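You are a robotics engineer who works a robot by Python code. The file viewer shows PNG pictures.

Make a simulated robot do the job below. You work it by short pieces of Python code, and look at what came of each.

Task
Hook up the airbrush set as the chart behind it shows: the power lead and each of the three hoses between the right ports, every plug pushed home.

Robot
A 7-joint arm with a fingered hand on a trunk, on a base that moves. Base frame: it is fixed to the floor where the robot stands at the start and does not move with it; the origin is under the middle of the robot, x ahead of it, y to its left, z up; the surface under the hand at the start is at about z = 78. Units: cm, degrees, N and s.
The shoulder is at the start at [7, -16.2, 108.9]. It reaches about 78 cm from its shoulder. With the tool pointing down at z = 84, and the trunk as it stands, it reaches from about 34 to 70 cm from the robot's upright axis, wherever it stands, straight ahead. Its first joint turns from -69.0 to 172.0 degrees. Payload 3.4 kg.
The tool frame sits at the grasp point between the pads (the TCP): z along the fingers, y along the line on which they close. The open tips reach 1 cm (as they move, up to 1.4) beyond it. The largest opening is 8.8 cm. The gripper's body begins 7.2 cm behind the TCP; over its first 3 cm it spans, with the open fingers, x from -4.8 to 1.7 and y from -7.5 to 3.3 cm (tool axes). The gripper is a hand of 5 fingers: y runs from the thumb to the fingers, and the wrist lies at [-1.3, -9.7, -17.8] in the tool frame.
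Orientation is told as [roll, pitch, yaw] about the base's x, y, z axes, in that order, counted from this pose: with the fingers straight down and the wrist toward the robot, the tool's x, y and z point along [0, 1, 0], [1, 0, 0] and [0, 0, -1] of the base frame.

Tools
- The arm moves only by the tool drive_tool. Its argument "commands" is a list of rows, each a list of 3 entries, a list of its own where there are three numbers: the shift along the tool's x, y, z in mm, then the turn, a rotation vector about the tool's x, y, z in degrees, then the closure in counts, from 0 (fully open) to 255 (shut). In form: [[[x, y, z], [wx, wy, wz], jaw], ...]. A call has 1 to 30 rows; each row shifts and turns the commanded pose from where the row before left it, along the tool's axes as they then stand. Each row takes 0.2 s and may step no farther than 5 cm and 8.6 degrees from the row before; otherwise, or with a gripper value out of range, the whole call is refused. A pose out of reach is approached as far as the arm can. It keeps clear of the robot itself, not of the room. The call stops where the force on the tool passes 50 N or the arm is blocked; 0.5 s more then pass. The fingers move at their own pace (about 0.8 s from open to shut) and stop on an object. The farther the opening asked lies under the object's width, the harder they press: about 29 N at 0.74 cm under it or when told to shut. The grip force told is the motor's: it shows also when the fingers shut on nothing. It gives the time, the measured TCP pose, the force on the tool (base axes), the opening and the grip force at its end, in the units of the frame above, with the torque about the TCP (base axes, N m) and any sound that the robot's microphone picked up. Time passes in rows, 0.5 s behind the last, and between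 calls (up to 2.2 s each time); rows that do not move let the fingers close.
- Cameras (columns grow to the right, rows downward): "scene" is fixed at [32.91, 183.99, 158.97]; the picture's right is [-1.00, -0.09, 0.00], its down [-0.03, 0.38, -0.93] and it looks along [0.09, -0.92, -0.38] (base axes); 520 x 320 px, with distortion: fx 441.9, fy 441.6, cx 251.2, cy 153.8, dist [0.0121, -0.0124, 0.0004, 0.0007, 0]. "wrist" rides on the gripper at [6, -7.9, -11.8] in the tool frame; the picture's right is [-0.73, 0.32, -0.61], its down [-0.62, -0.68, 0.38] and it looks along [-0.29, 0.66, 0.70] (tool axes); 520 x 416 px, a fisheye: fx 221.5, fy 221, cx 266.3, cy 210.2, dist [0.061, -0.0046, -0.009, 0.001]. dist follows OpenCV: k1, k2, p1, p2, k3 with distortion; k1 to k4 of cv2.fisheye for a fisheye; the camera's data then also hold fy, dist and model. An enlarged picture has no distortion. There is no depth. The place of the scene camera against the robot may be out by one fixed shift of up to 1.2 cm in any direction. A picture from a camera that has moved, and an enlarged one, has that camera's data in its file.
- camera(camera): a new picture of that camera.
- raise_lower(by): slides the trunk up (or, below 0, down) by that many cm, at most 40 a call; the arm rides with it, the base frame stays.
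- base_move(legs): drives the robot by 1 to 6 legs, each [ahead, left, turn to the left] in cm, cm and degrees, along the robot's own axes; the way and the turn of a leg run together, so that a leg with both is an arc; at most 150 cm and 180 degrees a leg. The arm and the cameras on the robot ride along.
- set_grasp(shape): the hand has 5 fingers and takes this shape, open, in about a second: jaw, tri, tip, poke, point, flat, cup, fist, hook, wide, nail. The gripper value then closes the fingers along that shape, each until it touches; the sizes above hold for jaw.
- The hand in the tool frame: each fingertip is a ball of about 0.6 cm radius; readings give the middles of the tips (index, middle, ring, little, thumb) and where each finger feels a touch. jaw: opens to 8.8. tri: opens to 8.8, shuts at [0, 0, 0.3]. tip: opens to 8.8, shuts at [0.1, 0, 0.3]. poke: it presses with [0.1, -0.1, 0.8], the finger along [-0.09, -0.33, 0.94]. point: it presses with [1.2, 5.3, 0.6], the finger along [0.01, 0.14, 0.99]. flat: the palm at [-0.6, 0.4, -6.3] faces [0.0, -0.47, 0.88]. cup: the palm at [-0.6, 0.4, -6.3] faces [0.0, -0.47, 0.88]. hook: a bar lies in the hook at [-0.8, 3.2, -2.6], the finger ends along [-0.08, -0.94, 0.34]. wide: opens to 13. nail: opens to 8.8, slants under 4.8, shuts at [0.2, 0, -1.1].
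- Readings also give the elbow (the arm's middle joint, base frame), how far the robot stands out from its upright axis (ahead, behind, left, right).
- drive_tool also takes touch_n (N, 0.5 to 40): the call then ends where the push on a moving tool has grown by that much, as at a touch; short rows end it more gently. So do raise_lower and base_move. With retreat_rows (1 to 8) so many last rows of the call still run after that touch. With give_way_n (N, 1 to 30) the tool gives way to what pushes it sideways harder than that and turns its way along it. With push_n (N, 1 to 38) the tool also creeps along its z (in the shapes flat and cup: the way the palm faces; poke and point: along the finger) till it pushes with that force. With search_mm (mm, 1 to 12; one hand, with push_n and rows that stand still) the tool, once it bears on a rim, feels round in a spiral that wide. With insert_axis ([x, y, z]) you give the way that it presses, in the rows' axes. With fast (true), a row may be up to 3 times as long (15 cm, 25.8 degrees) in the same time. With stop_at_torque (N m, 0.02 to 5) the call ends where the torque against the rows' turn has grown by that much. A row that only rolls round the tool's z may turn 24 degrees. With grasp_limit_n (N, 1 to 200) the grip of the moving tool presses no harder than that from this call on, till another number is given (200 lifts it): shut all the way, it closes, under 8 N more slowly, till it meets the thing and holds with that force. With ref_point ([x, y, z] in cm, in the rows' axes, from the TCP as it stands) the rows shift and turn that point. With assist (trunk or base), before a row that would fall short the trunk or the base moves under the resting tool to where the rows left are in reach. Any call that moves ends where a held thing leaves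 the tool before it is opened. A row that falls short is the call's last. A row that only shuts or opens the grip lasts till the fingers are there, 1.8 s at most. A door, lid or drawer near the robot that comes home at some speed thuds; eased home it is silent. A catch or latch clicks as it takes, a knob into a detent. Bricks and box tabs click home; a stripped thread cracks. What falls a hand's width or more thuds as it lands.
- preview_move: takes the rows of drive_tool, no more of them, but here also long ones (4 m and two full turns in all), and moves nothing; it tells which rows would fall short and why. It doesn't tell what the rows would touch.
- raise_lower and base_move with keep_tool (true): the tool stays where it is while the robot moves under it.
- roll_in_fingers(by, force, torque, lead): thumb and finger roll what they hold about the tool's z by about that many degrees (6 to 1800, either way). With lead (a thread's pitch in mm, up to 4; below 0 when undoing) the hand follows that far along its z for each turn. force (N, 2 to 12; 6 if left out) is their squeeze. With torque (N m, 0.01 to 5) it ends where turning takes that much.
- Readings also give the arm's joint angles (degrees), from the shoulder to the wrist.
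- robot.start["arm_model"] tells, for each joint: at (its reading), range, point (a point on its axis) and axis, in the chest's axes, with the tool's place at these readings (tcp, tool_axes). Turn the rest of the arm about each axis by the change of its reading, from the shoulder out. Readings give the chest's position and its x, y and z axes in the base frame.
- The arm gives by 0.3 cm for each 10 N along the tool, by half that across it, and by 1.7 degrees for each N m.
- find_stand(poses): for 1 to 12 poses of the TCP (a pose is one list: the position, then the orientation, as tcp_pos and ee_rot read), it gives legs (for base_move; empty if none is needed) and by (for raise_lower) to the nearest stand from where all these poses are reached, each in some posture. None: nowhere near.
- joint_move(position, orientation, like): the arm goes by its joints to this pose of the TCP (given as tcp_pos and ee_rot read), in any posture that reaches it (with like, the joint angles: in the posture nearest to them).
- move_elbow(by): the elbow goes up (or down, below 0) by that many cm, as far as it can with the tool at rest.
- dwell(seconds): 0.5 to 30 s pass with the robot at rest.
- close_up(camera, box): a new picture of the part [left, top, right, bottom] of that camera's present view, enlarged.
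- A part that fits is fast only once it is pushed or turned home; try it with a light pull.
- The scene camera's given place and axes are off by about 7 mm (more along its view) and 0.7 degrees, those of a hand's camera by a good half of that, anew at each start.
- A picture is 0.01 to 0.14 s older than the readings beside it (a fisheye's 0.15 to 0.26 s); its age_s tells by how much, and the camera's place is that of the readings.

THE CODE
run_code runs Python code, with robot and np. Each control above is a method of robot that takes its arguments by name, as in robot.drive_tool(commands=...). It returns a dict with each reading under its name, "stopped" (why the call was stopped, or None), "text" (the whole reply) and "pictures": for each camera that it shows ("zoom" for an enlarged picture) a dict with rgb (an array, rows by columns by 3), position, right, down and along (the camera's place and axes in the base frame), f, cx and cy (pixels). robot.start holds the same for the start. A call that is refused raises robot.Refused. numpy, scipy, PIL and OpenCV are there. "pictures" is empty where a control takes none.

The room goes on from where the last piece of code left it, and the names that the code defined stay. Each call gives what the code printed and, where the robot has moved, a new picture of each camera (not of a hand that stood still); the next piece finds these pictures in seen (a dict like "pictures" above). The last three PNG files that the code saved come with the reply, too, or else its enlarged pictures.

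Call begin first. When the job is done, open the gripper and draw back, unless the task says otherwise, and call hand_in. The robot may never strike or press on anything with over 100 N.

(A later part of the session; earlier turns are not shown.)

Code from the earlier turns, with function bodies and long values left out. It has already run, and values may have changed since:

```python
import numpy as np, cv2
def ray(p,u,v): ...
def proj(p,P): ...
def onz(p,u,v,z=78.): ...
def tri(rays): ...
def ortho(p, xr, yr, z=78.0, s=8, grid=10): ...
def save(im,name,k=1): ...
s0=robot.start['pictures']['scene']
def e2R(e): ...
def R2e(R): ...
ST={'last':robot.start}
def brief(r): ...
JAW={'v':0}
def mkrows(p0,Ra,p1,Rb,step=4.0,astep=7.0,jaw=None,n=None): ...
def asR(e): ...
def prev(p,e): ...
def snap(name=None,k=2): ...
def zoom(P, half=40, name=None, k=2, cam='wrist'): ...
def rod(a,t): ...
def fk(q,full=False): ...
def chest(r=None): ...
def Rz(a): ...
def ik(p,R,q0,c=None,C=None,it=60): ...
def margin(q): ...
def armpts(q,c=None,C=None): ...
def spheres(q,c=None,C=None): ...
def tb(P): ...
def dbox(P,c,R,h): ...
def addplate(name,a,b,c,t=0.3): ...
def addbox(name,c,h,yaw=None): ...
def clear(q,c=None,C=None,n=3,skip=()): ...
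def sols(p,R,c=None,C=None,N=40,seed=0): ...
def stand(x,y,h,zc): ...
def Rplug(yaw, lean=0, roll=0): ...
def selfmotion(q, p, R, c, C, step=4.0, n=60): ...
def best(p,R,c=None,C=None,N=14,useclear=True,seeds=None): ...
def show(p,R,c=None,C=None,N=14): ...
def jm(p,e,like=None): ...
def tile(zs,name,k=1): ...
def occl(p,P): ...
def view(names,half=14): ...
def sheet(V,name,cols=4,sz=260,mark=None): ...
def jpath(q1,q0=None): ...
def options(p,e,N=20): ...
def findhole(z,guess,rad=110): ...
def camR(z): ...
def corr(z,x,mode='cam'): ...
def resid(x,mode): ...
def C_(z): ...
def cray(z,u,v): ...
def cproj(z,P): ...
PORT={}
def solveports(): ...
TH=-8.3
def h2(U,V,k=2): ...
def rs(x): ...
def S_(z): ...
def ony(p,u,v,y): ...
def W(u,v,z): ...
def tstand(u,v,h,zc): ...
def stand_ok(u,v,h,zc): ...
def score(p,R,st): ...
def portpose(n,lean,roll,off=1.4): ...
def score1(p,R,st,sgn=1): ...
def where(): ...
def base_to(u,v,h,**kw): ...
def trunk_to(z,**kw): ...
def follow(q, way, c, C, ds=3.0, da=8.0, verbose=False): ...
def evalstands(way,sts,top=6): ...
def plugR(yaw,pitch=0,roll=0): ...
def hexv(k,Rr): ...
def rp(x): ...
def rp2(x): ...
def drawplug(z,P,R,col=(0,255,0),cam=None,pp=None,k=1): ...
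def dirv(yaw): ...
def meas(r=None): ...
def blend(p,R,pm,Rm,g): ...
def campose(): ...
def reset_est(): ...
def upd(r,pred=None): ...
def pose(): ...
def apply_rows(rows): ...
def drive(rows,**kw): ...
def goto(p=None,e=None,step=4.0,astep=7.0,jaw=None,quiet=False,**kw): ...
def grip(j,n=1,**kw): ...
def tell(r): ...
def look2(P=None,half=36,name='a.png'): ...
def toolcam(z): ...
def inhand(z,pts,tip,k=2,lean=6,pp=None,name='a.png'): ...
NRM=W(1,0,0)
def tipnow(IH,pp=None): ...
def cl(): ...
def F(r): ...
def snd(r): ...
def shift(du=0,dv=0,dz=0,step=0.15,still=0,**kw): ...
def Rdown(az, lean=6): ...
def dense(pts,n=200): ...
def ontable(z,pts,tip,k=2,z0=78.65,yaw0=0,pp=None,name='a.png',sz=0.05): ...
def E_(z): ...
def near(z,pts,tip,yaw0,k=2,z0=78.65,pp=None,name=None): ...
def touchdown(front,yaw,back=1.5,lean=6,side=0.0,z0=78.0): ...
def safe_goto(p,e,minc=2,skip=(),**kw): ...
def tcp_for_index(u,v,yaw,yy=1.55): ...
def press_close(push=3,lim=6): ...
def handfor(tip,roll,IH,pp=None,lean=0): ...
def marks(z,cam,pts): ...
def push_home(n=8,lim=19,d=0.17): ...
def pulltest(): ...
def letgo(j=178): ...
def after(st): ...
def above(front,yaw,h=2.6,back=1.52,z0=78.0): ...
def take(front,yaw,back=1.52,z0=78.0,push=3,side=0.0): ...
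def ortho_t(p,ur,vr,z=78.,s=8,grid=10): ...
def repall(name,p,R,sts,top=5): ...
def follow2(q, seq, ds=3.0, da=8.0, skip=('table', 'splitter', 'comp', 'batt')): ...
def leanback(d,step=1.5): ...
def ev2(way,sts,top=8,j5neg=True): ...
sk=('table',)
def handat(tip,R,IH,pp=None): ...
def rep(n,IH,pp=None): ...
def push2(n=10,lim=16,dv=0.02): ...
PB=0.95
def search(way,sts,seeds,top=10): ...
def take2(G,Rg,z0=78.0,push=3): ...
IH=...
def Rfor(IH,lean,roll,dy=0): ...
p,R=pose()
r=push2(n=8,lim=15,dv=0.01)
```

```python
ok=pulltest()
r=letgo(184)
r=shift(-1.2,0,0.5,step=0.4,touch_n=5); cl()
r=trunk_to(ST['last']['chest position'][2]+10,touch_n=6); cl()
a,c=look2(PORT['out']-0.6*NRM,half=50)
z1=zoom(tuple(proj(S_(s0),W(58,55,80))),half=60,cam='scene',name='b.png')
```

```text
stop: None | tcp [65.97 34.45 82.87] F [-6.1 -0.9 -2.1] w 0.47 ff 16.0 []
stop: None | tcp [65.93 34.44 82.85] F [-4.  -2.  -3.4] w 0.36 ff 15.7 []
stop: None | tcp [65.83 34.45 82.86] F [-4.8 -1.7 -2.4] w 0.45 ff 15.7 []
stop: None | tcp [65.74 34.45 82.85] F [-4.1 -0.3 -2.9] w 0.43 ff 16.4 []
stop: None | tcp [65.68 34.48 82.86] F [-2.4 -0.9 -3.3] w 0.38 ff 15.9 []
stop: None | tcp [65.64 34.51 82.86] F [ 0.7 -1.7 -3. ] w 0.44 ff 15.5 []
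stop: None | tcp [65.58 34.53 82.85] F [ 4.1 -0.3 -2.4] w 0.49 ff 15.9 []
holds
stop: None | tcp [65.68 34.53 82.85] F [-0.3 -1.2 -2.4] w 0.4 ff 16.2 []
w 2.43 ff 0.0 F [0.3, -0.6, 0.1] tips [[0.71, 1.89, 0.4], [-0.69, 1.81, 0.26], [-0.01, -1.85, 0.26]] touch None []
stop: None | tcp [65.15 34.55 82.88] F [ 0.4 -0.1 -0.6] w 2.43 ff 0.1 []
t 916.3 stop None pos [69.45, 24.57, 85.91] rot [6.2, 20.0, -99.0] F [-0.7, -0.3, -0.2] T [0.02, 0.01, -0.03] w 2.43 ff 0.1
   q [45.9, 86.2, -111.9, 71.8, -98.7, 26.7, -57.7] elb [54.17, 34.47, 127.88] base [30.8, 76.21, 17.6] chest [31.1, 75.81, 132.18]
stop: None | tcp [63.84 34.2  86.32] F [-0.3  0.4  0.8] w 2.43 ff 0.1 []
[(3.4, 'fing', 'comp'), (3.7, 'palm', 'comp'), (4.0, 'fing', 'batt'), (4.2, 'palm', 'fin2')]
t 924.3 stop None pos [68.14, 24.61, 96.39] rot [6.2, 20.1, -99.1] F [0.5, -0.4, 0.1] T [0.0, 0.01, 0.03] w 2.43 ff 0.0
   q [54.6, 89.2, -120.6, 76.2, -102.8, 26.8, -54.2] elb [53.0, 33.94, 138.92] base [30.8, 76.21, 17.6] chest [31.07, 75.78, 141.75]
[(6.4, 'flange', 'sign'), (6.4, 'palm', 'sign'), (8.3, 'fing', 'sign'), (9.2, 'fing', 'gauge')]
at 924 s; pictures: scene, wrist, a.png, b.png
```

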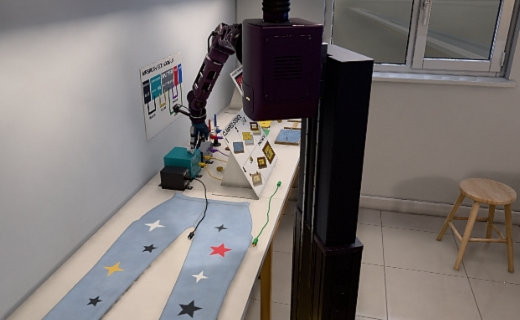

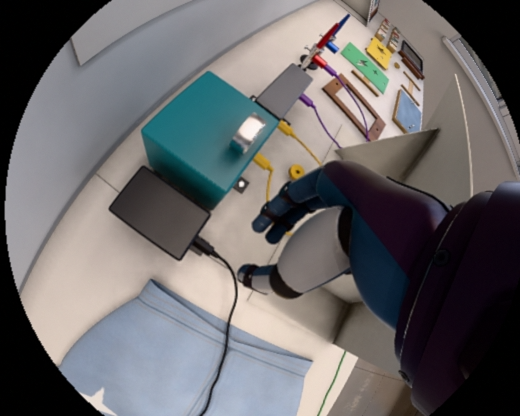

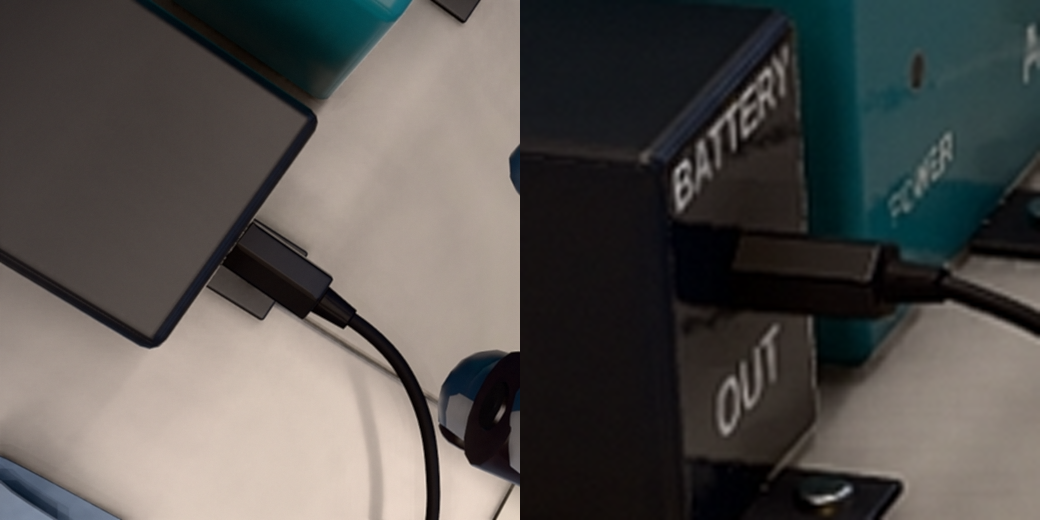

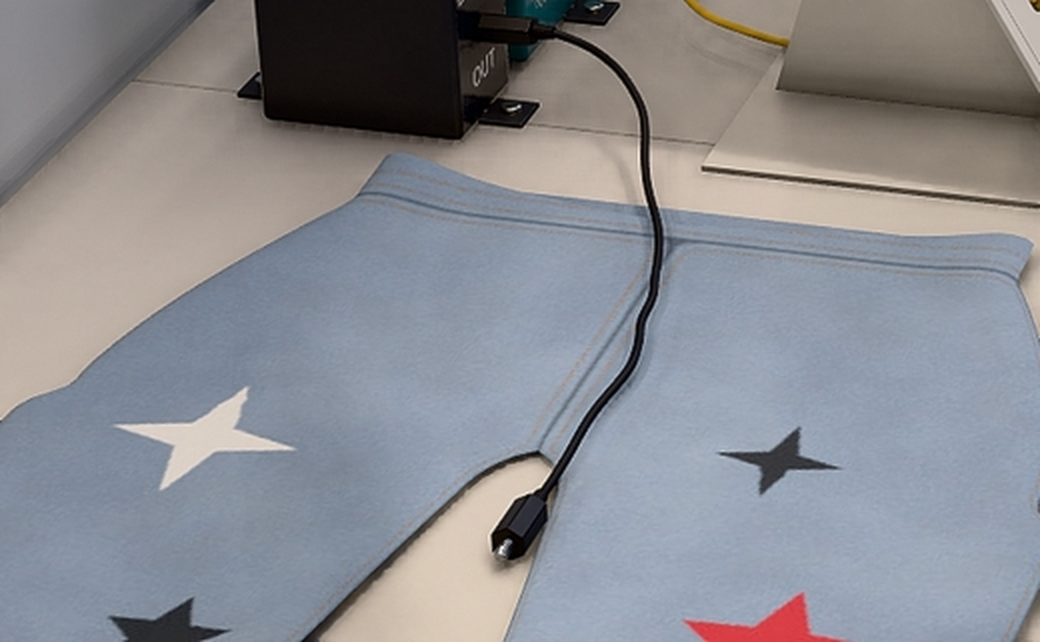

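```python
Pt=onz(S_(z1),*h2(520,525,2),78.75); print(tb(Pt), tb(onz(S_(z1),*h2(503,553,2),78.75)), tb(onz(S_(z1),*h2(541,495,2),78.75)))
G=W(53.5,67,79.0)
way=[(G,Rplug(TH+85,0,0)),(G+[0,0,4],Rplug(TH+85,0,0)),(W(57,62,85),Rplug(TH+65,0,12))]
sts=[(u,v,h,zc) for u in (-4,4,12,20) for v in (90,100,110,120) for h in (-25,-5,15) for zc in (122,)]
res=search(way,sts,[[60,80,-99,71,-121,23,-122],[70,60,-110,60,-130,30,-130]],top=14)
```

```text
[53.42586275 67.60284098 78.75      ] [53.386083   69.54698204 78.75      ] [53.3635325  65.44481545 78.75      ]
(-4, 100, 15, 122) 29 0 (20.2, 'flange', 'sign') [  27   67  -55   75 -135   30 -134] [  65   65  -92   56 -103   44 -139]
(12, 110, -5, 122) 29 0 (20.2, 'flange', 'sign') [  29   71  -64   88 -135   24 -141] [  71   68 -100   76 -108   40 -140]
(4, 100, -25, 122) 29 0 (20.2, 'flange', 'sign') [  69   28 -109   70 -135   29 -124] [  78   19 -107   49 -103   46 -139]
(20, 110, -25, 122) 26 0 (20.2, 'flange', 'sign') [  47   60  -83   93 -138   28 -145] [  76   53 -105   83 -115   43 -136]
(12, 110, -25, 122) 25 1 (20.2, 'flange', 'sign') [  70   45 -111   76 -129   19 -137] [  79   37 -109   60  -99   41 -147]
(-4, 90, -5, 122) 22 0 (19.9, 'fore', 'sign') [  73   34 -116   72 -142   33 -100] [  78   29 -108   53 -107   48 -123]
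(20, 120, 15, 122) 21 1 (20.2, 'flange', 'sign') [  37   93 -120   75 -100  -28 -148] [ -35  102  -48   67 -143  -18  -77]
(-4, 100, -5, 122) 20 1 (20.2, 'flange', 'sign') [  68   42 -108   62 -125   23 -129] [  74   31 -100   32  -94   45 -152]
(4, 100, -5, 122) 19 0 (20.0, 'fore', 'sign') [  36   54  -61   86 -145   41 -136] [  72   52  -97   72 -116   49 -126]
(20, 110, -5, 122) 18 0 (20.2, 'flange', 'sign') [ -16   75  -23  100 -146   23 -136] [  12   78  -35   93 -121   48 -140]
(4, 110, 15, 122) 17 1 (20.2, 'flange', 'sign') [  11   82  -57   76 -127    9 -133] [  49   80  -80   60  -92   37 -155]
(4, 90, -25, 122) 16 0 (19.2, 'fore', 'sign') [  74   17 -119   79 -148   38  -97] [  80   14 -111   63 -114   51 -116]
(12, 100, 15, 122) 16 0 (19.5, 'fore', 'sign') [ -35   42   21  108 -148   48 -156] [ -39   73   17  102 -131   55 -123]
(4, 110, -5, 122) 15 1 (20.2, 'flange', 'sign') [  68   58 -112   69 -118   13 -139] [  73   51 -101   48  -92   41 -157]
at 924 s; pictures: none, as the robot has not moved
```

```python
q0=np.array(ST['last']['joint angles'],float); p0,R0_=pose(); sA=where()
h0=(W(62,44,97),Rplug(TH,4,22)); h1=(W(60,56,95),Rplug(TH+25,0,18)); h2_=(W(55,66,86),Rplug(TH+75,0,5))
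sB=(15,96,12,sA[3]); sB2=(15,96,12,132); sC=(11,107,-6,132); sC2=(11,107,-6,123)
seq=[(p0,R0_,sA),(*h0,sA),(*h0,sB),(*h0,sB2),(*h1,sB2),(*h1,sC),(*h2_,(11,107,-6,126)),(*h2_,sC2),(G,Rplug(TH+88,0,0),sC2)]
follow2(q0,seq,skip=('table',))
```

```text
0 [  29   91  -89   95 -121   39  -34] 34 (5.4, 'palm', 'sign')
   1 [ 49  68 -95  42 -83  43 -98] 38 (5.4, 'palm', 'sign')
   2 [  70   83 -102   63  -94   56  -90] 25 (5.4, 'palm', 'sign')
   3 [  67   85 -100   94 -118   58  -80] 23 (6.2, 'palm', 'sign')
   4 [  77   51 -110   48  -94   53 -116] 23 (13.3, 'palm', 'sign')
   5 [  57   68  -91   91 -135   37 -123] 29 (14.7, 'palm', 'sign')
   6 [  64   71  -94   95 -132   40 -124] 32 (23.5, 'flange', 'sign')
   7 [  38   67  -75   88 -140   24 -136] 24 (23.2, 'fore', 'sign')
at 924 s; pictures: none, as the robot has not moved
```

```python
r=safe_goto(*h0,step=2.5); 
r=base_to(*sB[:3],keep_tool=True); r=trunk_to(132,keep_tool=True); cl()
r=safe_goto(*h1,step=2.5,astep=5)
r=base_to(*sC[:3],keep_tool=True); cl()
r=trunk_to(126)
r=safe_goto(*h2_,step=2.0,astep=5,skip=sk)
r=trunk_to(123.5,keep_tool=True)
r=safe_goto(W(53.6,67.2,81.5),Rplug(TH+88,0,0),step=1.0,astep=4,skip=sk); cl()
zb=zoom(W(53.4,67.8,78.7),half=50,name='a.png')
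```

```text
t 925.8 stop None pos [67.79, 34.65, 96.92] rot [4.1, 22.1, -98.1] F [-0.4, 0.2, -0.6] T [0.03, 0.03, 0.02] w 2.43 ff 0.0
   q [56.1, 91.1, -115.2, 97.3, -122.7, 40.4, -32.4] elb [52.67, 33.63, 139.52] base [30.8, 76.21, 17.6] chest [31.09, 75.81, 141.76]
t 931.8 stop None pos [67.73, 34.65, 96.88] rot [4.0, 22.2, -98.7] F [-0.6, -0.8, 0.7] T [0.02, -0.04, 0.02] w 2.43 ff 0.1
   q [62.6, 69.2, -119.2, 47.7, -73.9, 38.0, -94.8] elb [49.67, 49.52, 134.58] base [29.09, 92.89, 3.5] chest [29.18, 92.08, 141.66]
   stand [ 15.4  96.1  11.8 141.7]
t 933.9 stop None pos [67.7, 34.56, 97.0] rot [4.0, 22.2, -98.7] F [-0.8, -0.7, -0.5] T [0.01, -0.01, 0.01] w 2.43 ff 0.1
   q [84.5, 83.5, -118.6, 66.9, -93.4, 54.5, -86.6] elb [44.53, 47.03, 130.01] base [29.09, 92.89, 3.6] chest [29.16, 92.2, 132.07]
[(5.4, 'palm', 'sign'), (7.1, 'fing', 'sign'), (7.2, 'flange', 'sign'), (10.3, 'thumb', 'sign')]
t 936.3 stop None pos [67.5, 46.93, 94.88] rot [0.3, 18.1, -73.1] F [0.4, 0.6, -0.8] T [-0.01, 0.0, -0.01] w 2.43 ff 0.0
   q [82.4, 84.9, -117.5, 96.6, -118.3, 57.3, -76.8] elb [44.02, 46.79, 130.06] base [29.09, 92.89, 3.6] chest [29.16, 92.23, 132.07]
t 941.9 stop None pos [67.56, 46.83, 94.75] rot [0.0, 18.1, -73.2] F [-0.2, 0.3, 0.0] T [0.03, 0.03, 0.0] w 2.43 ff 0.1
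   q [81.8, 50.5, -118.2, 51.2, -91.1, 50.9, -112.8] elb [44.19, 59.9, 127.39] base [26.24, 104.12, -14.5] chest [26.33, 103.7, 131.47]
   stand [ 10.9 106.8  -6.2 131.5]
[(13.5, 'palm', 'sign'), (15.2, 'fing', 'sign'), (15.5, 'flange', 'sign'), (18.1, 'cam', 'wall')]
t 943.1 stop None pos [67.62, 46.74, 89.35] rot [0.0, 18.1, -73.2] F [-0.5, -0.4, 0.5] T [0.01, -0.04, -0.02] w 2.43 ff 0.0
   q [81.8, 50.4, -118.3, 51.1, -91.0, 50.9, -112.9] elb [44.08, 59.72, 121.54] base [26.23, 104.12, -14.5] chest [26.38, 103.64, 126.06]
t 945.7 stop None pos [63.83, 57.57, 86.06] rot [-0.2, 5.0, -23.2] F [0.1, 0.4, -0.1] T [0.04, -0.03, -0.03] w 2.43 ff 0.0
   q [79.4, 66.0, -120.6, 93.4, -140.0, 31.7, -107.3] elb [36.1, 56.67, 121.55] base [26.23, 104.12, -14.5] chest [26.29, 103.66, 125.9]
t 946.8 stop None pos [63.89, 57.57, 86.15] rot [-0.2, 5.0, -23.2] F [-0.1, -0.2, 0.2] T [0.02, 0.0, -0.01] w 2.43 ff 0.1
   q [83.7, 68.1, -121.3, 96.6, -136.0, 34.3, -111.1] elb [35.42, 56.46, 120.79] base [26.24, 104.12, -14.5] chest [26.33, 103.73, 123.56]
t 948.4 stop None pos [62.71, 58.83, 81.29] rot [0.2, -0.2, -10.5] F [-0.2, 0.2, 0.0] T [0.0, -0.01, 0.0] w 2.43 ff 0.1
   q [70.1, 67.9, -116.0, 92.9, -156.1, 20.6, -105.7] elb [34.21, 56.47, 117.5] base [26.24, 104.12, -14.5] chest [26.34, 103.72, 123.57]
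[(23.6, 'fore', 'sign'), (23.7, 'wrist', 'sign'), (24.1, 'flange', 'sign'), (25.3, 'palm', 'sign')]
at 948 s; pictures: scene, wrist, a.png
```

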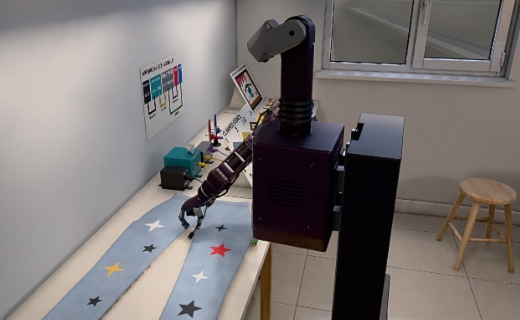

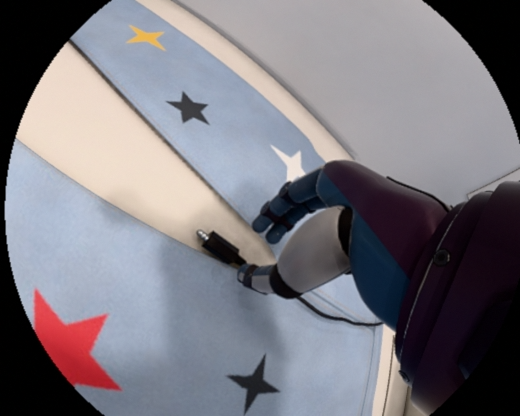

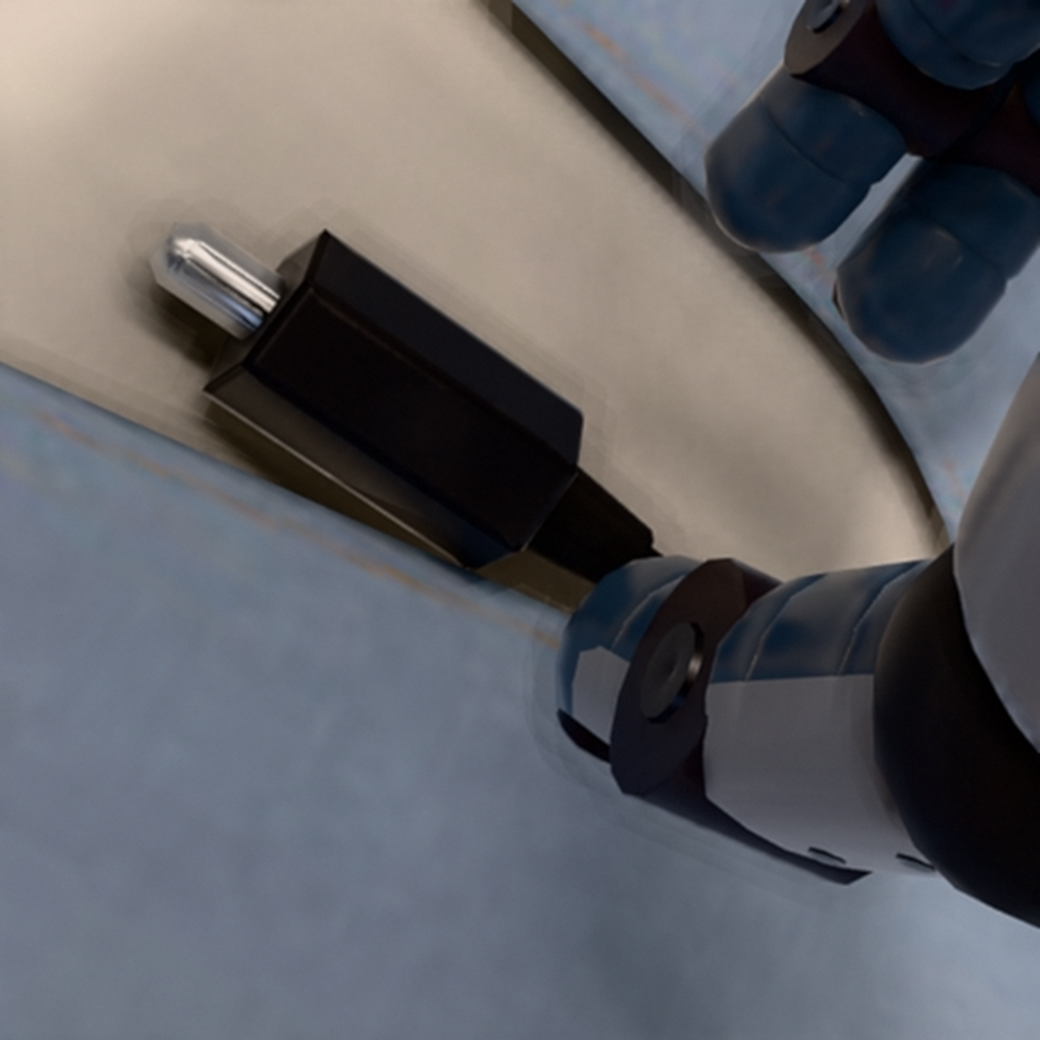

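```python
front,yaw2=near(zb,[(3,0,(326,230)),(3,1,(583,413)),(2,0,(313,288)),(2,1,(575,467)),(1,0,(245,364)),(1,1,(520,550)),(0,0,(205,390)),(0,1,(470,568))],(163,246),TH+90,z0=78.74,pp=PB)
print('near edge',[np.round(tb(onz(E_(zb),*h2(*uv,2),78.4))[:2],2).tolist() for uv in [(0,362),(200,455),(400,540),(570,612)]])
print('far edge',[np.round(tb(onz(E_(zb),*h2(*uv,2),78.05))[:2],2).tolist() for uv in [(480,0),(620,150),(780,305),(880,430),(935,530)]])
```

```text
front [62.79 61.79 78.66] table [53.21 70.21 78.66] in tool [ 2.96 -0.51  2.78] yaw,pitch,roll [ 82.6   1.9 -30.6] res [ 0.5  0.3 -0.2 -0.7 -0.7 -1.2  0.8  0.6  0.8  1.6 -0.2  0.2 -0.1  1.2
  0.2  0.1 -0.8 -2.3 -1.2  0.6 -0.8]
near edge [[51.89, 71.57], [52.11, 70.03], [52.4, 68.38], [52.67, 66.87]]
far edge [[57.18, 69.89], [56.8, 68.08], [56.49, 66.02], [56.03, 64.57], [55.5, 63.67]]
at 948 s; pictures: none, as the robot has not moved
```

```python
Rg=Rplug(TH+90,0,-0.5)
r=grip(198,2); tell(r)
r=goto(W(53.15,68.75,81.0),Rg,step=0.5,quiet=True)
r=goto(W(53.15,68.75,79.55),Rg,step=0.15,touch_n=2.5); tell(r)
r=goto(W(54.85,68.75,79.5),Rg,step=0.15,touch_n=3); tell(r)
r=goto(W(54.55,68.75,79.6),Rg,step=0.15); 
zb=zoom(W(54.5,69,78.7),half=50,name='a.png')
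```

```text
w 1.82 ff 0.1 F [0.9, -0.3, 0.7] tips [[0.77, 1.56, 0.27], [-0.7, 1.61, 0.34], [0.0, -1.53, 0.25]] touch None []
t 953.0 stop None pos [62.57, 60.25, 79.55] rot [0.0, -0.6, -8.1] F [0.0, -0.3, 0.7] T [0.01, -0.01, 0.0] w 1.98 ff 0.0
   q [56.1, 67.5, -100.7, 92.5, -156.7, 21.8, -112.2] elb [33.34, 57.26, 114.93] base [26.23, 104.12, -14.5] chest [26.31, 103.72, 123.42]
w 1.98 ff 0.0 F [0.0, -0.3, 0.7] tips [[0.77, 1.56, 0.27], [-0.7, 1.61, 0.34], [0.0, -1.53, 0.25]] touch None []
t 955.8 stop None pos [64.1, 60.01, 79.47] rot [0.0, -0.5, -8.1] F [-0.5, 1.1, -0.2] T [0.01, 0.03, -0.03] w 1.98 ff 0.0
   q [56.5, 65.0, -99.7, 88.6, -151.4, 21.1, -117.3] elb [34.75, 57.65, 114.39] base [26.23, 104.12, -14.5] chest [26.42, 103.67, 123.58]
w 1.98 ff 0.0 F [-0.5, 1.1, -0.2] tips [[0.77, 1.56, 0.27], [-0.7, 1.61, 0.34], [0.0, -1.53, 0.25]] touch None []
t 956.6 stop None pos [63.92, 60.28, 79.47] rot [0.0, -0.6, -8.1] F [-0.4, -0.5, 0.2] T [0.03, 0.0, -0.01] w 1.98 ff 0.1
   q [55.8, 65.4, -99.1, 89.5, -152.4, 21.6, -116.5] elb [34.4, 57.54, 114.36] base [26.24, 104.12, -14.5] chest [26.4, 103.66, 123.58]
at 957 s; pictures: scene, wrist, a.png
```

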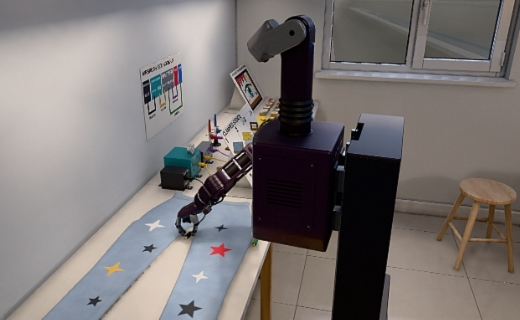

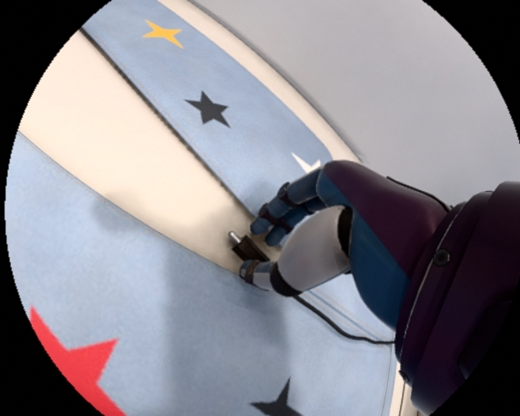

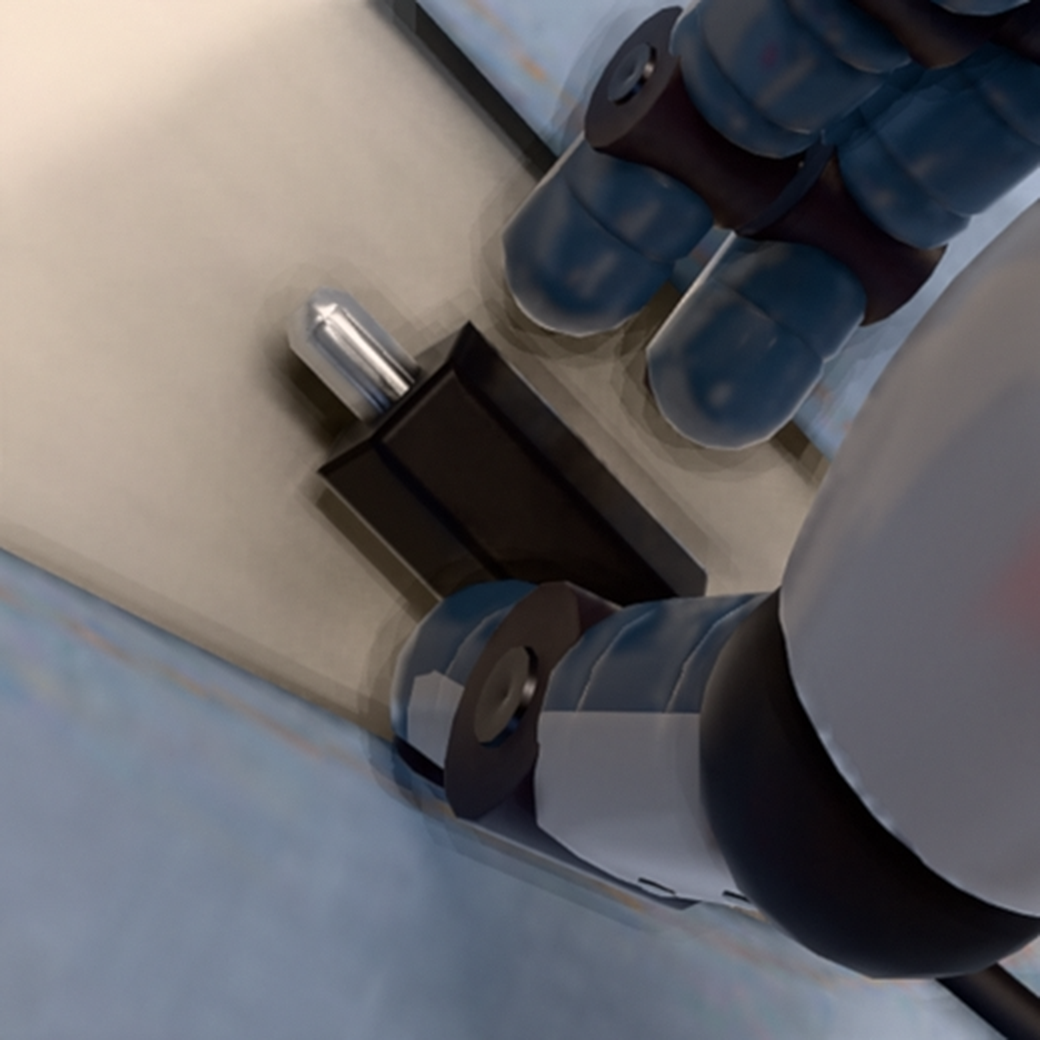

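```python
front,yaw2=near(zb,[(3,0,(470,320)),(3,1,(708,572)),(2,0,(451,366)),(1,0,(369,440)),(0,0,(318,470))],(305,308),TH+85,z0=78.72,pp=PB)
G=front-1.6*dirv(yaw2); print(tb(G))
Rg=Rplug(yaw2+2,0,-0.5)
r=goto([G[0],G[1],79.45],Rg,step=0.15,astep=1.5,touch_n=3,quiet=True)
r=goto([G[0],G[1],78.7],Rg,step=0.15,touch_n=3,quiet=True); tell(r)
r=drive([[[0,0,0],[0,0,0],JAW['v']]]*5,push_n=7); print(np.round(tb(pose()[0]),2)); tell(r)
r=press_close(7,14); r=drive([[[0,0,0],[0,0,0],255]]*3,push_n=7); tell(r)
r=shift(0,0,0.4,step=0.15,still=2); tell(r)
r=shift(0,0,0.4,step=0.15,still=4); tell(r)
a=zoom(pose()[0]+pose()[1]@[1.0,0,0.4],half=36,name='a.png')
```

```text
front [63.89 61.5  78.68] table [54.35 70.08 78.68] in tool [ 1.3  -0.22  0.9 ] yaw,pitch,roll [ 70.6  -2.  -30.9] res [ 0.4  1.1 -0.1 -0.1 -0.5 -0.5  0.6  0.9  0.5  1.1 -0.9 -2.6 -0.6 -0.7
 -0.8]
[54.03965104 68.50599205 78.68144227]
t 959.8 stop stopped in row 5: the force on the tool changed by as much as was asked; the commanded pose now lies on the row's line, as far along as the tool got pos [63.17, 60.08, 79.15] rot [0.2, -0.5, -17.3] F [1.4, 0.0, 2.1] T [-0.01, 0.02, 0.0] w 1.91 ff 0.1
   q [50.2, 65.5, -92.8, 92.1, -159.0, 29.8, -105.4] elb [33.96, 57.8, 113.72] base [26.24, 104.12, -14.5] chest [26.39, 103.7, 123.58]
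w 1.91 ff 0.1 F [1.4, 0.0, 2.1] tips [[0.77, 1.56, 0.27], [-0.7, 1.61, 0.34], [0.0, -1.53, 0.25]] touch None []
[53.88 68.51 79.12]
w 1.92 ff 0.1 F [0.1, -1.4, 8.0] tips [[0.77, 1.56, 0.27], [-0.7, 1.61, 0.34], [0.01, -1.66, 0.3]] touch None []
None [53.85 68.52 79.2 ]
w 0.51 ff 5.1 F [-0.5, 0.2, 5.7] tips [[0.69, 0.92, 0.42], [-0.72, 0.83, 0.37], [-0.07, -1.27, 0.34]] touch [[0.71, 0.51, 0.48], [-0.69, 0.59, 0.49], None, None, [-0.05, -0.83, 0.5]] []
w 0.43 ff 4.9 F [0.7, 1.3, 6.7] tips [[0.76, 0.88, 0.39], [-0.7, 1.04, 0.39], [0.0, -1.28, 0.32]] touch [[0.74, 0.49, 0.43], [-0.69, 0.62, 0.47], None, None, [0.07, -0.87, 0.47]] []
stop: None | tcp [53.89 68.5  79.49] F [0.4 0.1 0.4] w 0.26 ff 10.1 []
w 0.26 ff 10.1 F [0.4, 0.0, 0.4] tips [[0.67, 0.63, 0.37], [-0.75, 0.88, 0.36], [-0.1, -0.63, 0.24]] touch [[0.74, 0.49, 0.41], [-0.73, 0.6, 0.76], None, None, [-0.01, -0.53, 0.13]] []
stop: None | tcp [53.9  68.47 79.82] F [ 0.1  0.  -0.1] w 0.22 ff 14.0 []
w 0.22 ff 14.0 F [0.1, 0.0, -0.1] tips [[0.67, 0.63, 0.37], [-0.75, 0.88, 0.36], [-0.17, -0.33, 0.12]] touch [[0.87, 0.47, 0.58], [-0.95, 0.68, 0.85], None, None, [-0.32, -0.39, 0.25]] []
at 967 s; pictures: scene, wrist, a.png
```

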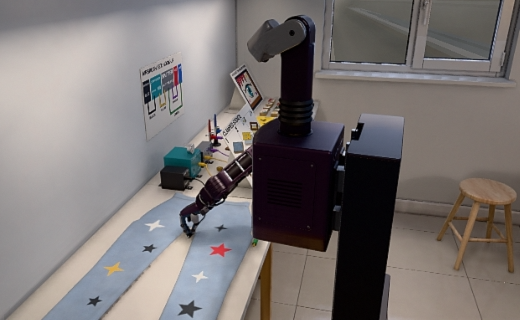

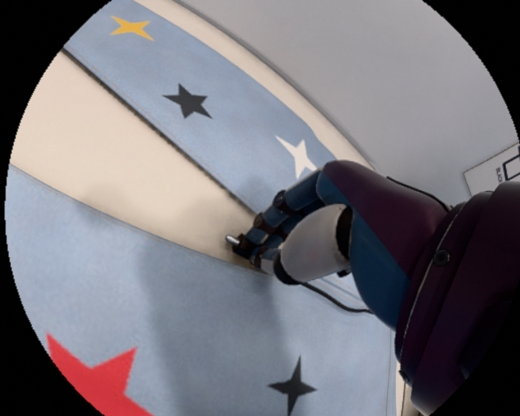

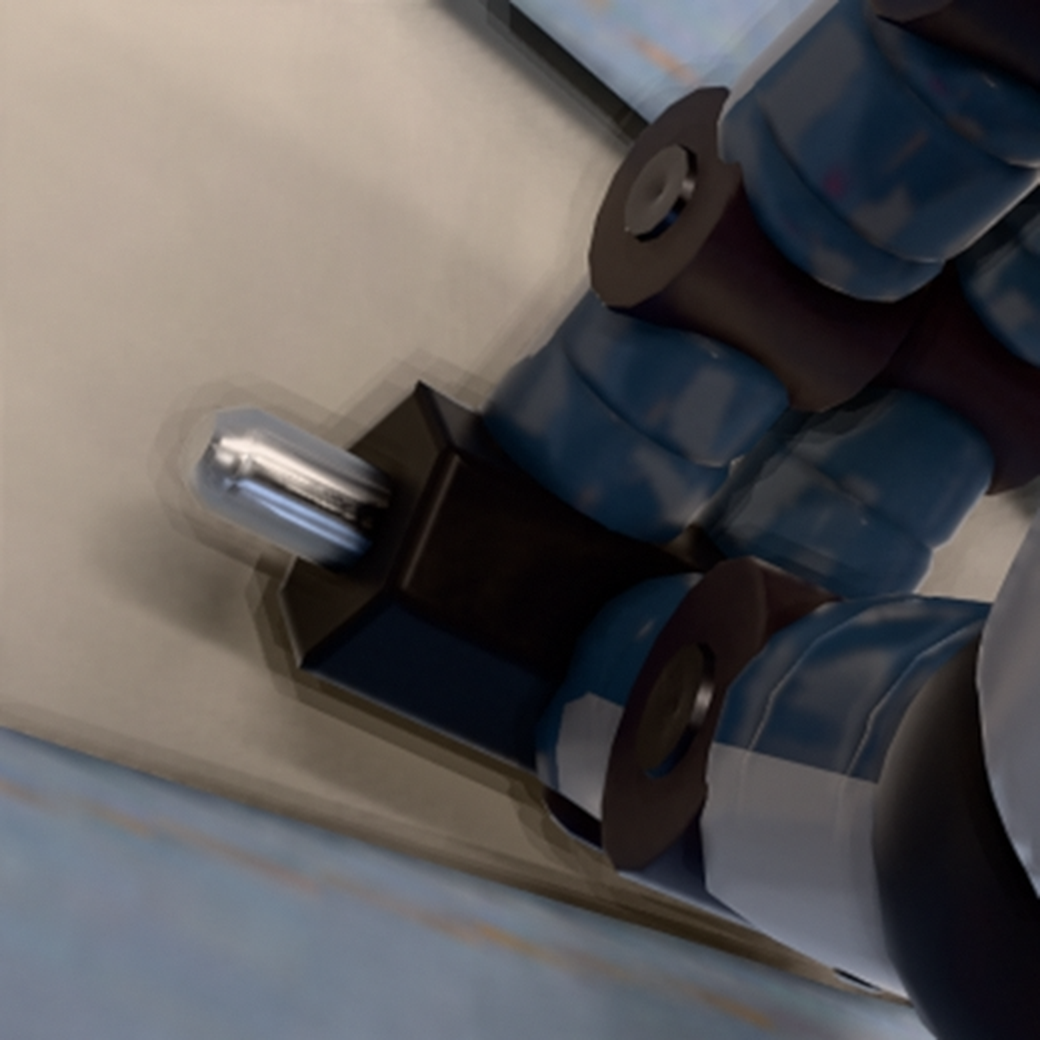

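```python
r=grip(255,1,grasp_limit_n=4)
r=shift(0,0,-0.3,step=0.15,still=1)
r=grip(198,2); tell(r)
r=shift(0,0,1.2,step=0.4,still=1)
zb=zoom(W(54.2,69,78.7),half=50,name='a.png')
```

```text
stop: None | tcp [53.92 68.44 79.5 ] F [-0.2  0.1  0.6] w 0.2 ff 3.8 []
w 1.95 ff 0.0 F [0.5, -0.7, 0.4] tips [[0.66, 1.61, 0.26], [-0.83, 1.57, 0.32], [0.04, -1.68, 0.33]] touch None []
stop: None | tcp [53.93 68.49 80.62] F [0.7 0.6 0. ] w 1.95 ff 0.0 []
at 972 s; pictures: scene, wrist, a.png
```

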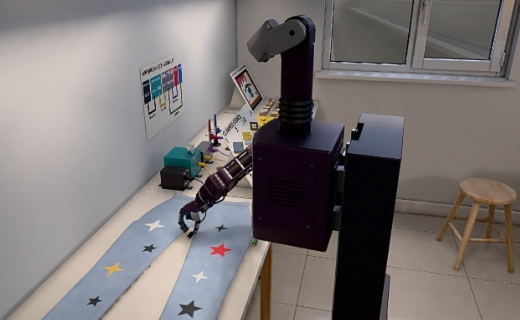

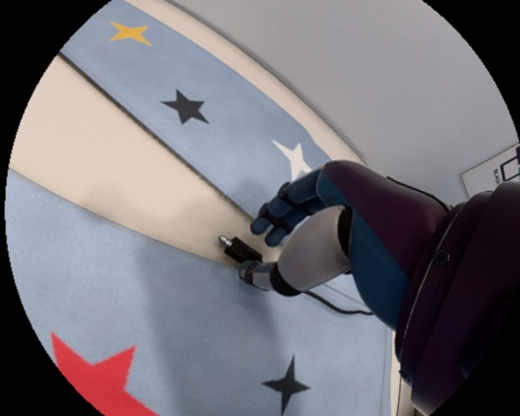

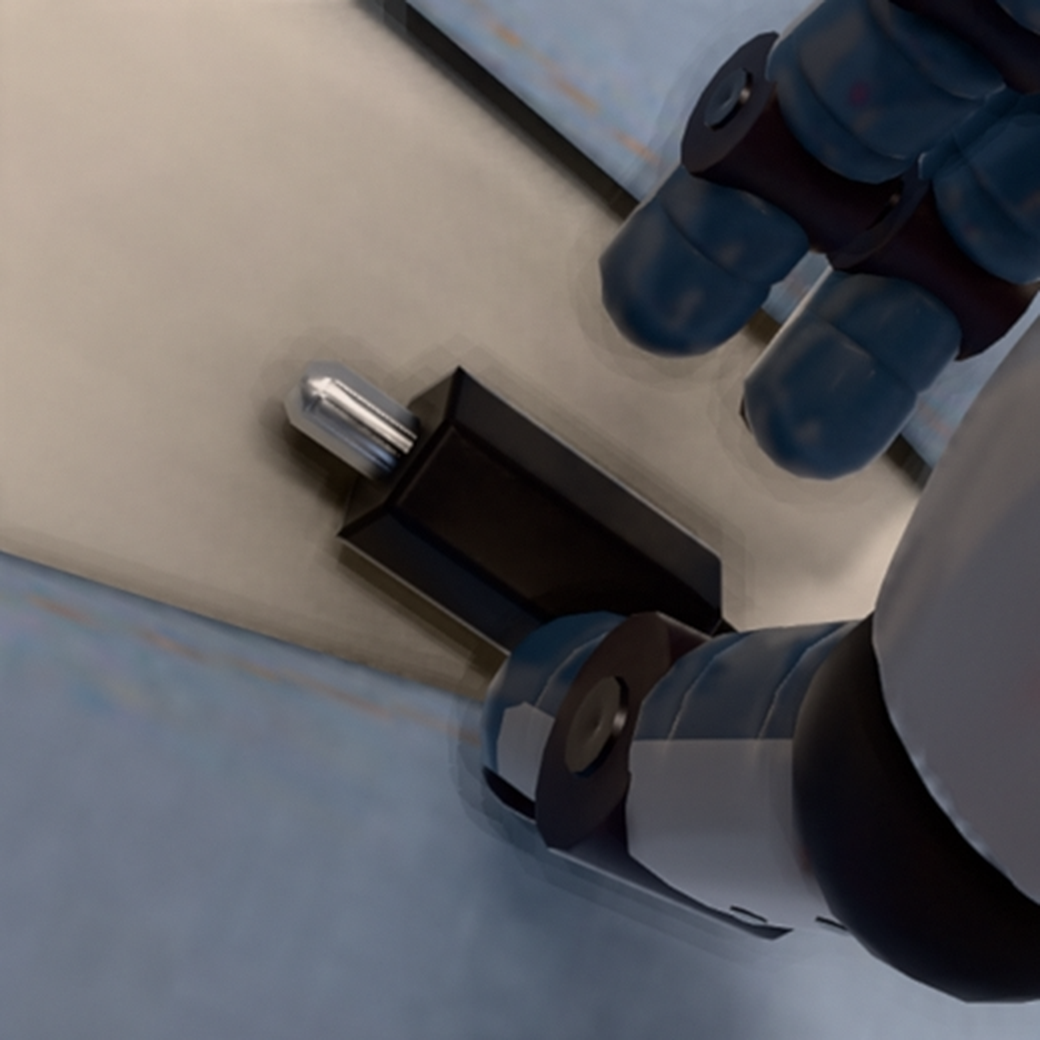

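```python
front,yaw2=near(zb,[(3,0,(460,366)),(3,1,(722,560)),(2,0,(449,420)),(1,0,(386,505)),(0,0,(338,537))],(297,392),TH+85,z0=78.72,pp=PB)
G=front-1.58*dirv(yaw2); print(tb(G))
Rg=Rplug(TH+89,0,-0.5)
r=goto([G[0],G[1],80.4],Rg,step=0.3,astep=2,quiet=True)
r=goto([G[0],G[1],79.45],Rg,step=0.15,touch_n=2.5,quiet=True); tell(r)
r=grip(208,2); tell(r)
t=tb(G)
r=goto(W(54.7,t[1],79.4),Rg,step=0.12,touch_n=3,quiet=True); tell(r); print(tb(pose()[0]))
zb=zoom(W(54.5,69,78.7),half=50,name='a.png')
```

```text
front [63.44 61.46 78.72] table [53.91 69.98 78.72] in tool [ 1.46 -0.27  1.9 ] yaw,pitch,roll [ 72.6  -4.1 -28. ] res [-0.2  2.1 -0.4 -0.6 -0.4 -0.1  0.3  0.8  1.2  1.2 -0.6 -3.4 -0.  -1.4
 -0.7]
[53.65735015 68.41791648 78.71967002]
w 1.95 ff 0.2 F [0.4, 0.2, 0.4] tips [[0.66, 1.61, 0.26], [-0.83, 1.57, 0.32], [0.04, -1.68, 0.33]] touch None []
w 1.42 ff 0.1 F [-0.6, 0.8, -0.3] tips [[0.67, 1.43, 0.37], [-0.83, 1.39, 0.34], [-0.02, -1.4, 0.32]] touch None []
w 1.41 ff 0.0 F [0.5, -0.1, 0.2] tips [[0.67, 1.43, 0.37], [-0.83, 1.39, 0.34], [-0.02, -1.54, 0.3]] touch None []
[54.70692626 68.45560455 79.40167891]
at 978 s; pictures: scene, wrist, a.png
```

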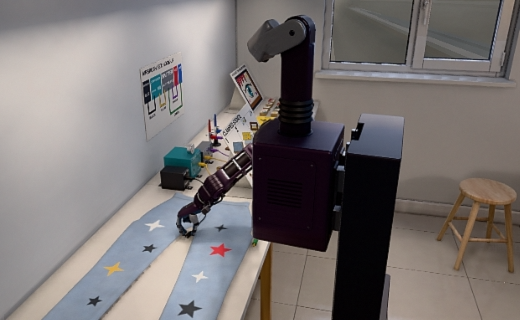

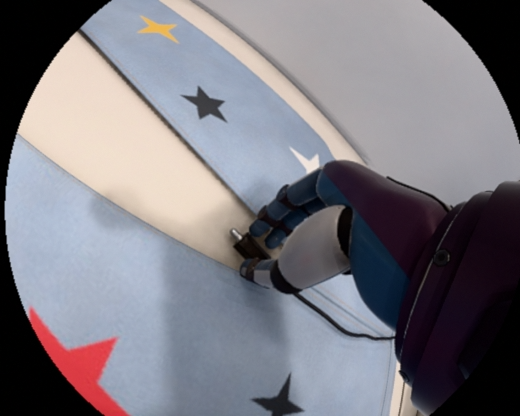

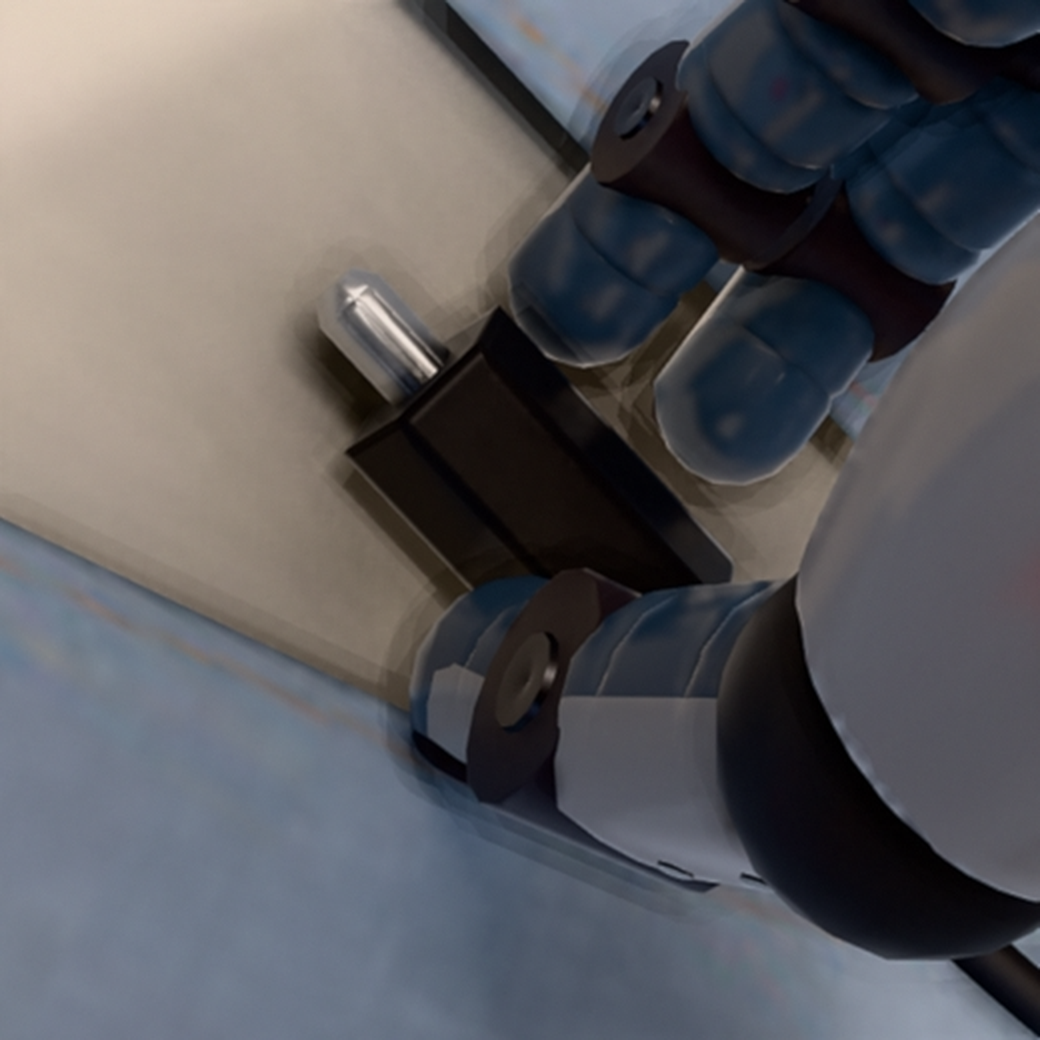

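```python
r=shift(-0.08,0,-0.6,step=0.12,touch_n=3); tell(r)
r=drive([[[0,0,0],[0,0,0],JAW['v']]]*6,push_n=8); print(np.round(tb(pose()[0]),2)); tell(r)
zb=zoom(W(54.5,69,78.7),half=50,name='a.png')
```

```text
stop: stopped in row 6: the force on the tool changed by as much as was asked; the commanded pose now lies on the row's line, as far along as the tool got | tcp [54.71 68.43 79.06] F [-0.4  0.5  1.7] w 1.4 ff 0.1 []
w 1.4 ff 0.1 F [-0.3, 0.5, 1.7] tips [[0.67, 1.43, 0.37], [-0.83, 1.39, 0.34], [-0.02, -1.54, 0.3]] touch [None, None, None, None, [0.36, -1.72, 0.94]] []
[54.72 68.47 79.02]
w 1.7 ff 0.1 F [-0.6, 0.2, 8.1] tips [[0.67, 1.35, 0.32], [-0.72, 1.47, 0.29], [0.08, -1.37, 0.14]] touch [None, None, None, None, [0.31, -1.7, 1.06]] []
at 981 s; pictures: scene, wrist, a.png
```

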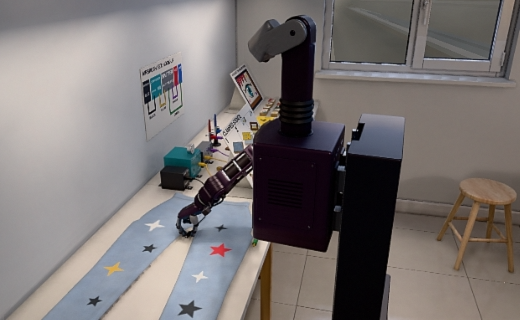

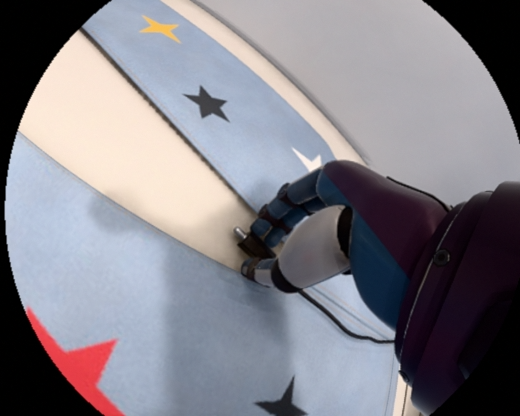

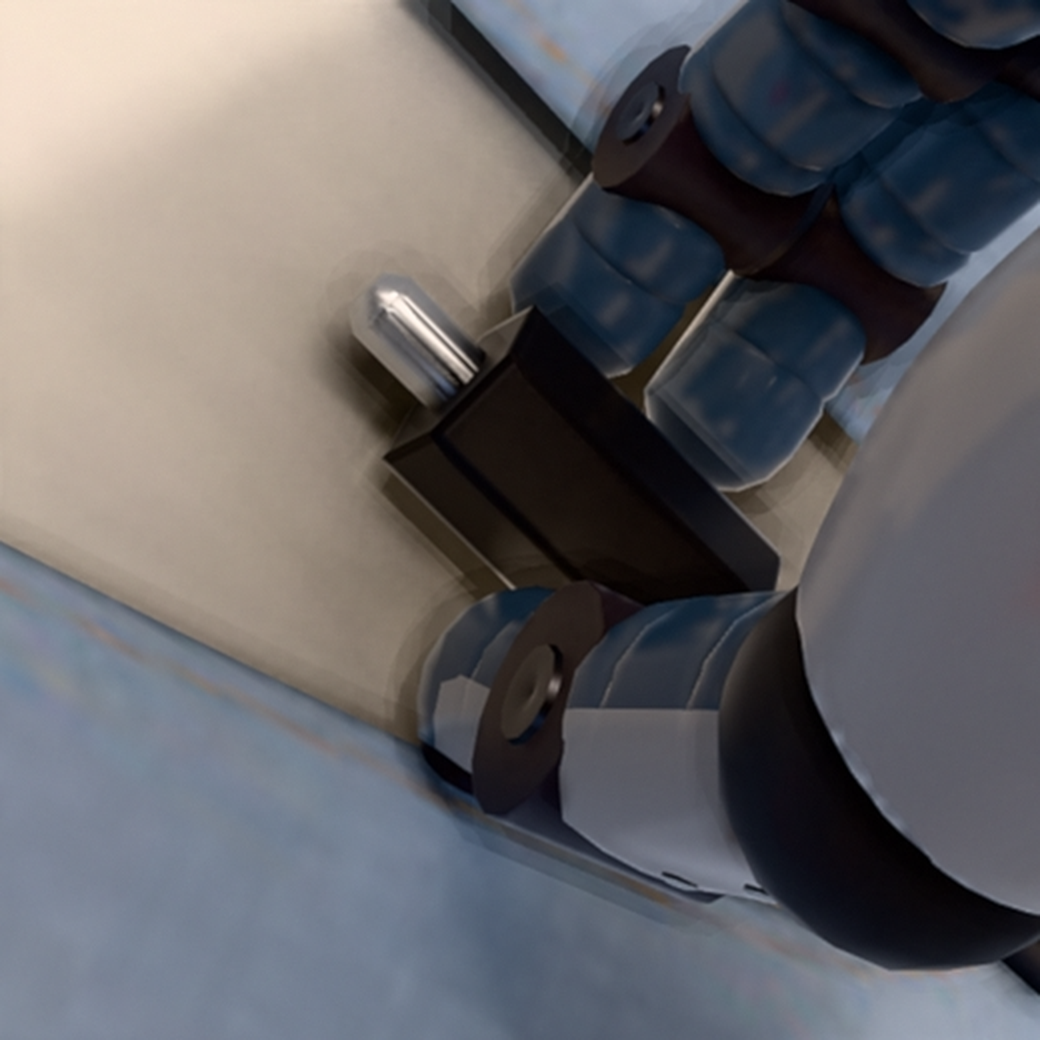

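```python
r=shift(0,0,0.2,step=0.2,still=1)
p,R=pose(); r=goto(p+W(0,-0.35,0),Rplug(TH+88,0,0.3),step=0.15,astep=1,quiet=True)
r=drive([[[0,0,0],[0,0,0],JAW['v']]]*6,push_n=8); print(np.round(tb(pose()[0]),2)); tell(r)
r=press_close(8,14); r=drive([[[0,0,0],[0,0,0],255]]*3,push_n=8); tell(r)
r=shift(0,0,0.4,step=0.15,still=2); tell(r)
r=shift(0,0,0.3,step=0.15,still=4); tell(r)
a=zoom(pose()[0]+pose()[1]@[1.0,0,0.4],half=36,name='a.png')
```

```text
stop: None | tcp [54.72 68.47 79.15] F [ 0.3 -0.3  5.9] w 1.51 ff 0.1 []
[54.72 68.23 78.94]
w 1.6 ff 0.8 F [-0.4, 1.9, 8.7] tips [[0.67, 1.35, 0.32], [-0.65, 1.19, 0.31], [0.15, -1.33, 0.22]] touch [[0.79, 1.24, 0.74], [-0.85, 0.75, 0.37], None, None, [0.32, -1.42, 0.87]] []
None [54.75 68.19 78.96]
w 1.33 ff 14.4 F [2.1, 0.5, 7.8] tips [[0.67, 1.24, 0.26], [-0.8, 1.11, 0.23], [0.02, -1.17, 0.17]] touch [[0.7, 1.08, 0.67], [-0.79, 0.74, 0.22], None, None, [0.11, -0.79, 0.35]] []
w 1.32 ff 13.8 F [-0.6, 1.5, 6.5] tips [[0.67, 1.24, 0.26], [-0.8, 1.11, 0.23], [0.02, -1.17, 0.17]] touch [[0.74, 1.02, 0.5], [-0.76, 0.76, 0.09], None, None, [0.11, -0.78, 0.45]] []
stop: None | tcp [54.74 68.14 79.13] F [1.3 0.6 0.9] w 1.31 ff 14.0 []
w 1.31 ff 14.0 F [1.4, 0.4, 0.9] tips [[0.67, 1.24, 0.26], [-0.8, 1.11, 0.23], [0.02, -1.17, 0.17]] touch [[0.76, 0.95, 0.28], [-0.77, 0.67, 0.1], None, None, [0.02, -0.64, 0.31]] []
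stop: None | tcp [54.71 68.12 79.38] F [ 0.8 -0.3 -0.7] w 1.3 ff 14.1 []
w 1.3 ff 14.1 F [0.7, -0.4, -0.7] tips [[0.67, 1.24, 0.26], [-0.8, 1.11, 0.23], [0.02, -1.17, 0.17]] touch [[0.65, 0.78, 0.2], [-0.76, 0.71, 0.11], None, None, [0.01, -0.68, 0.32]] []
at 990 s; pictures: scene, wrist, a.png
```

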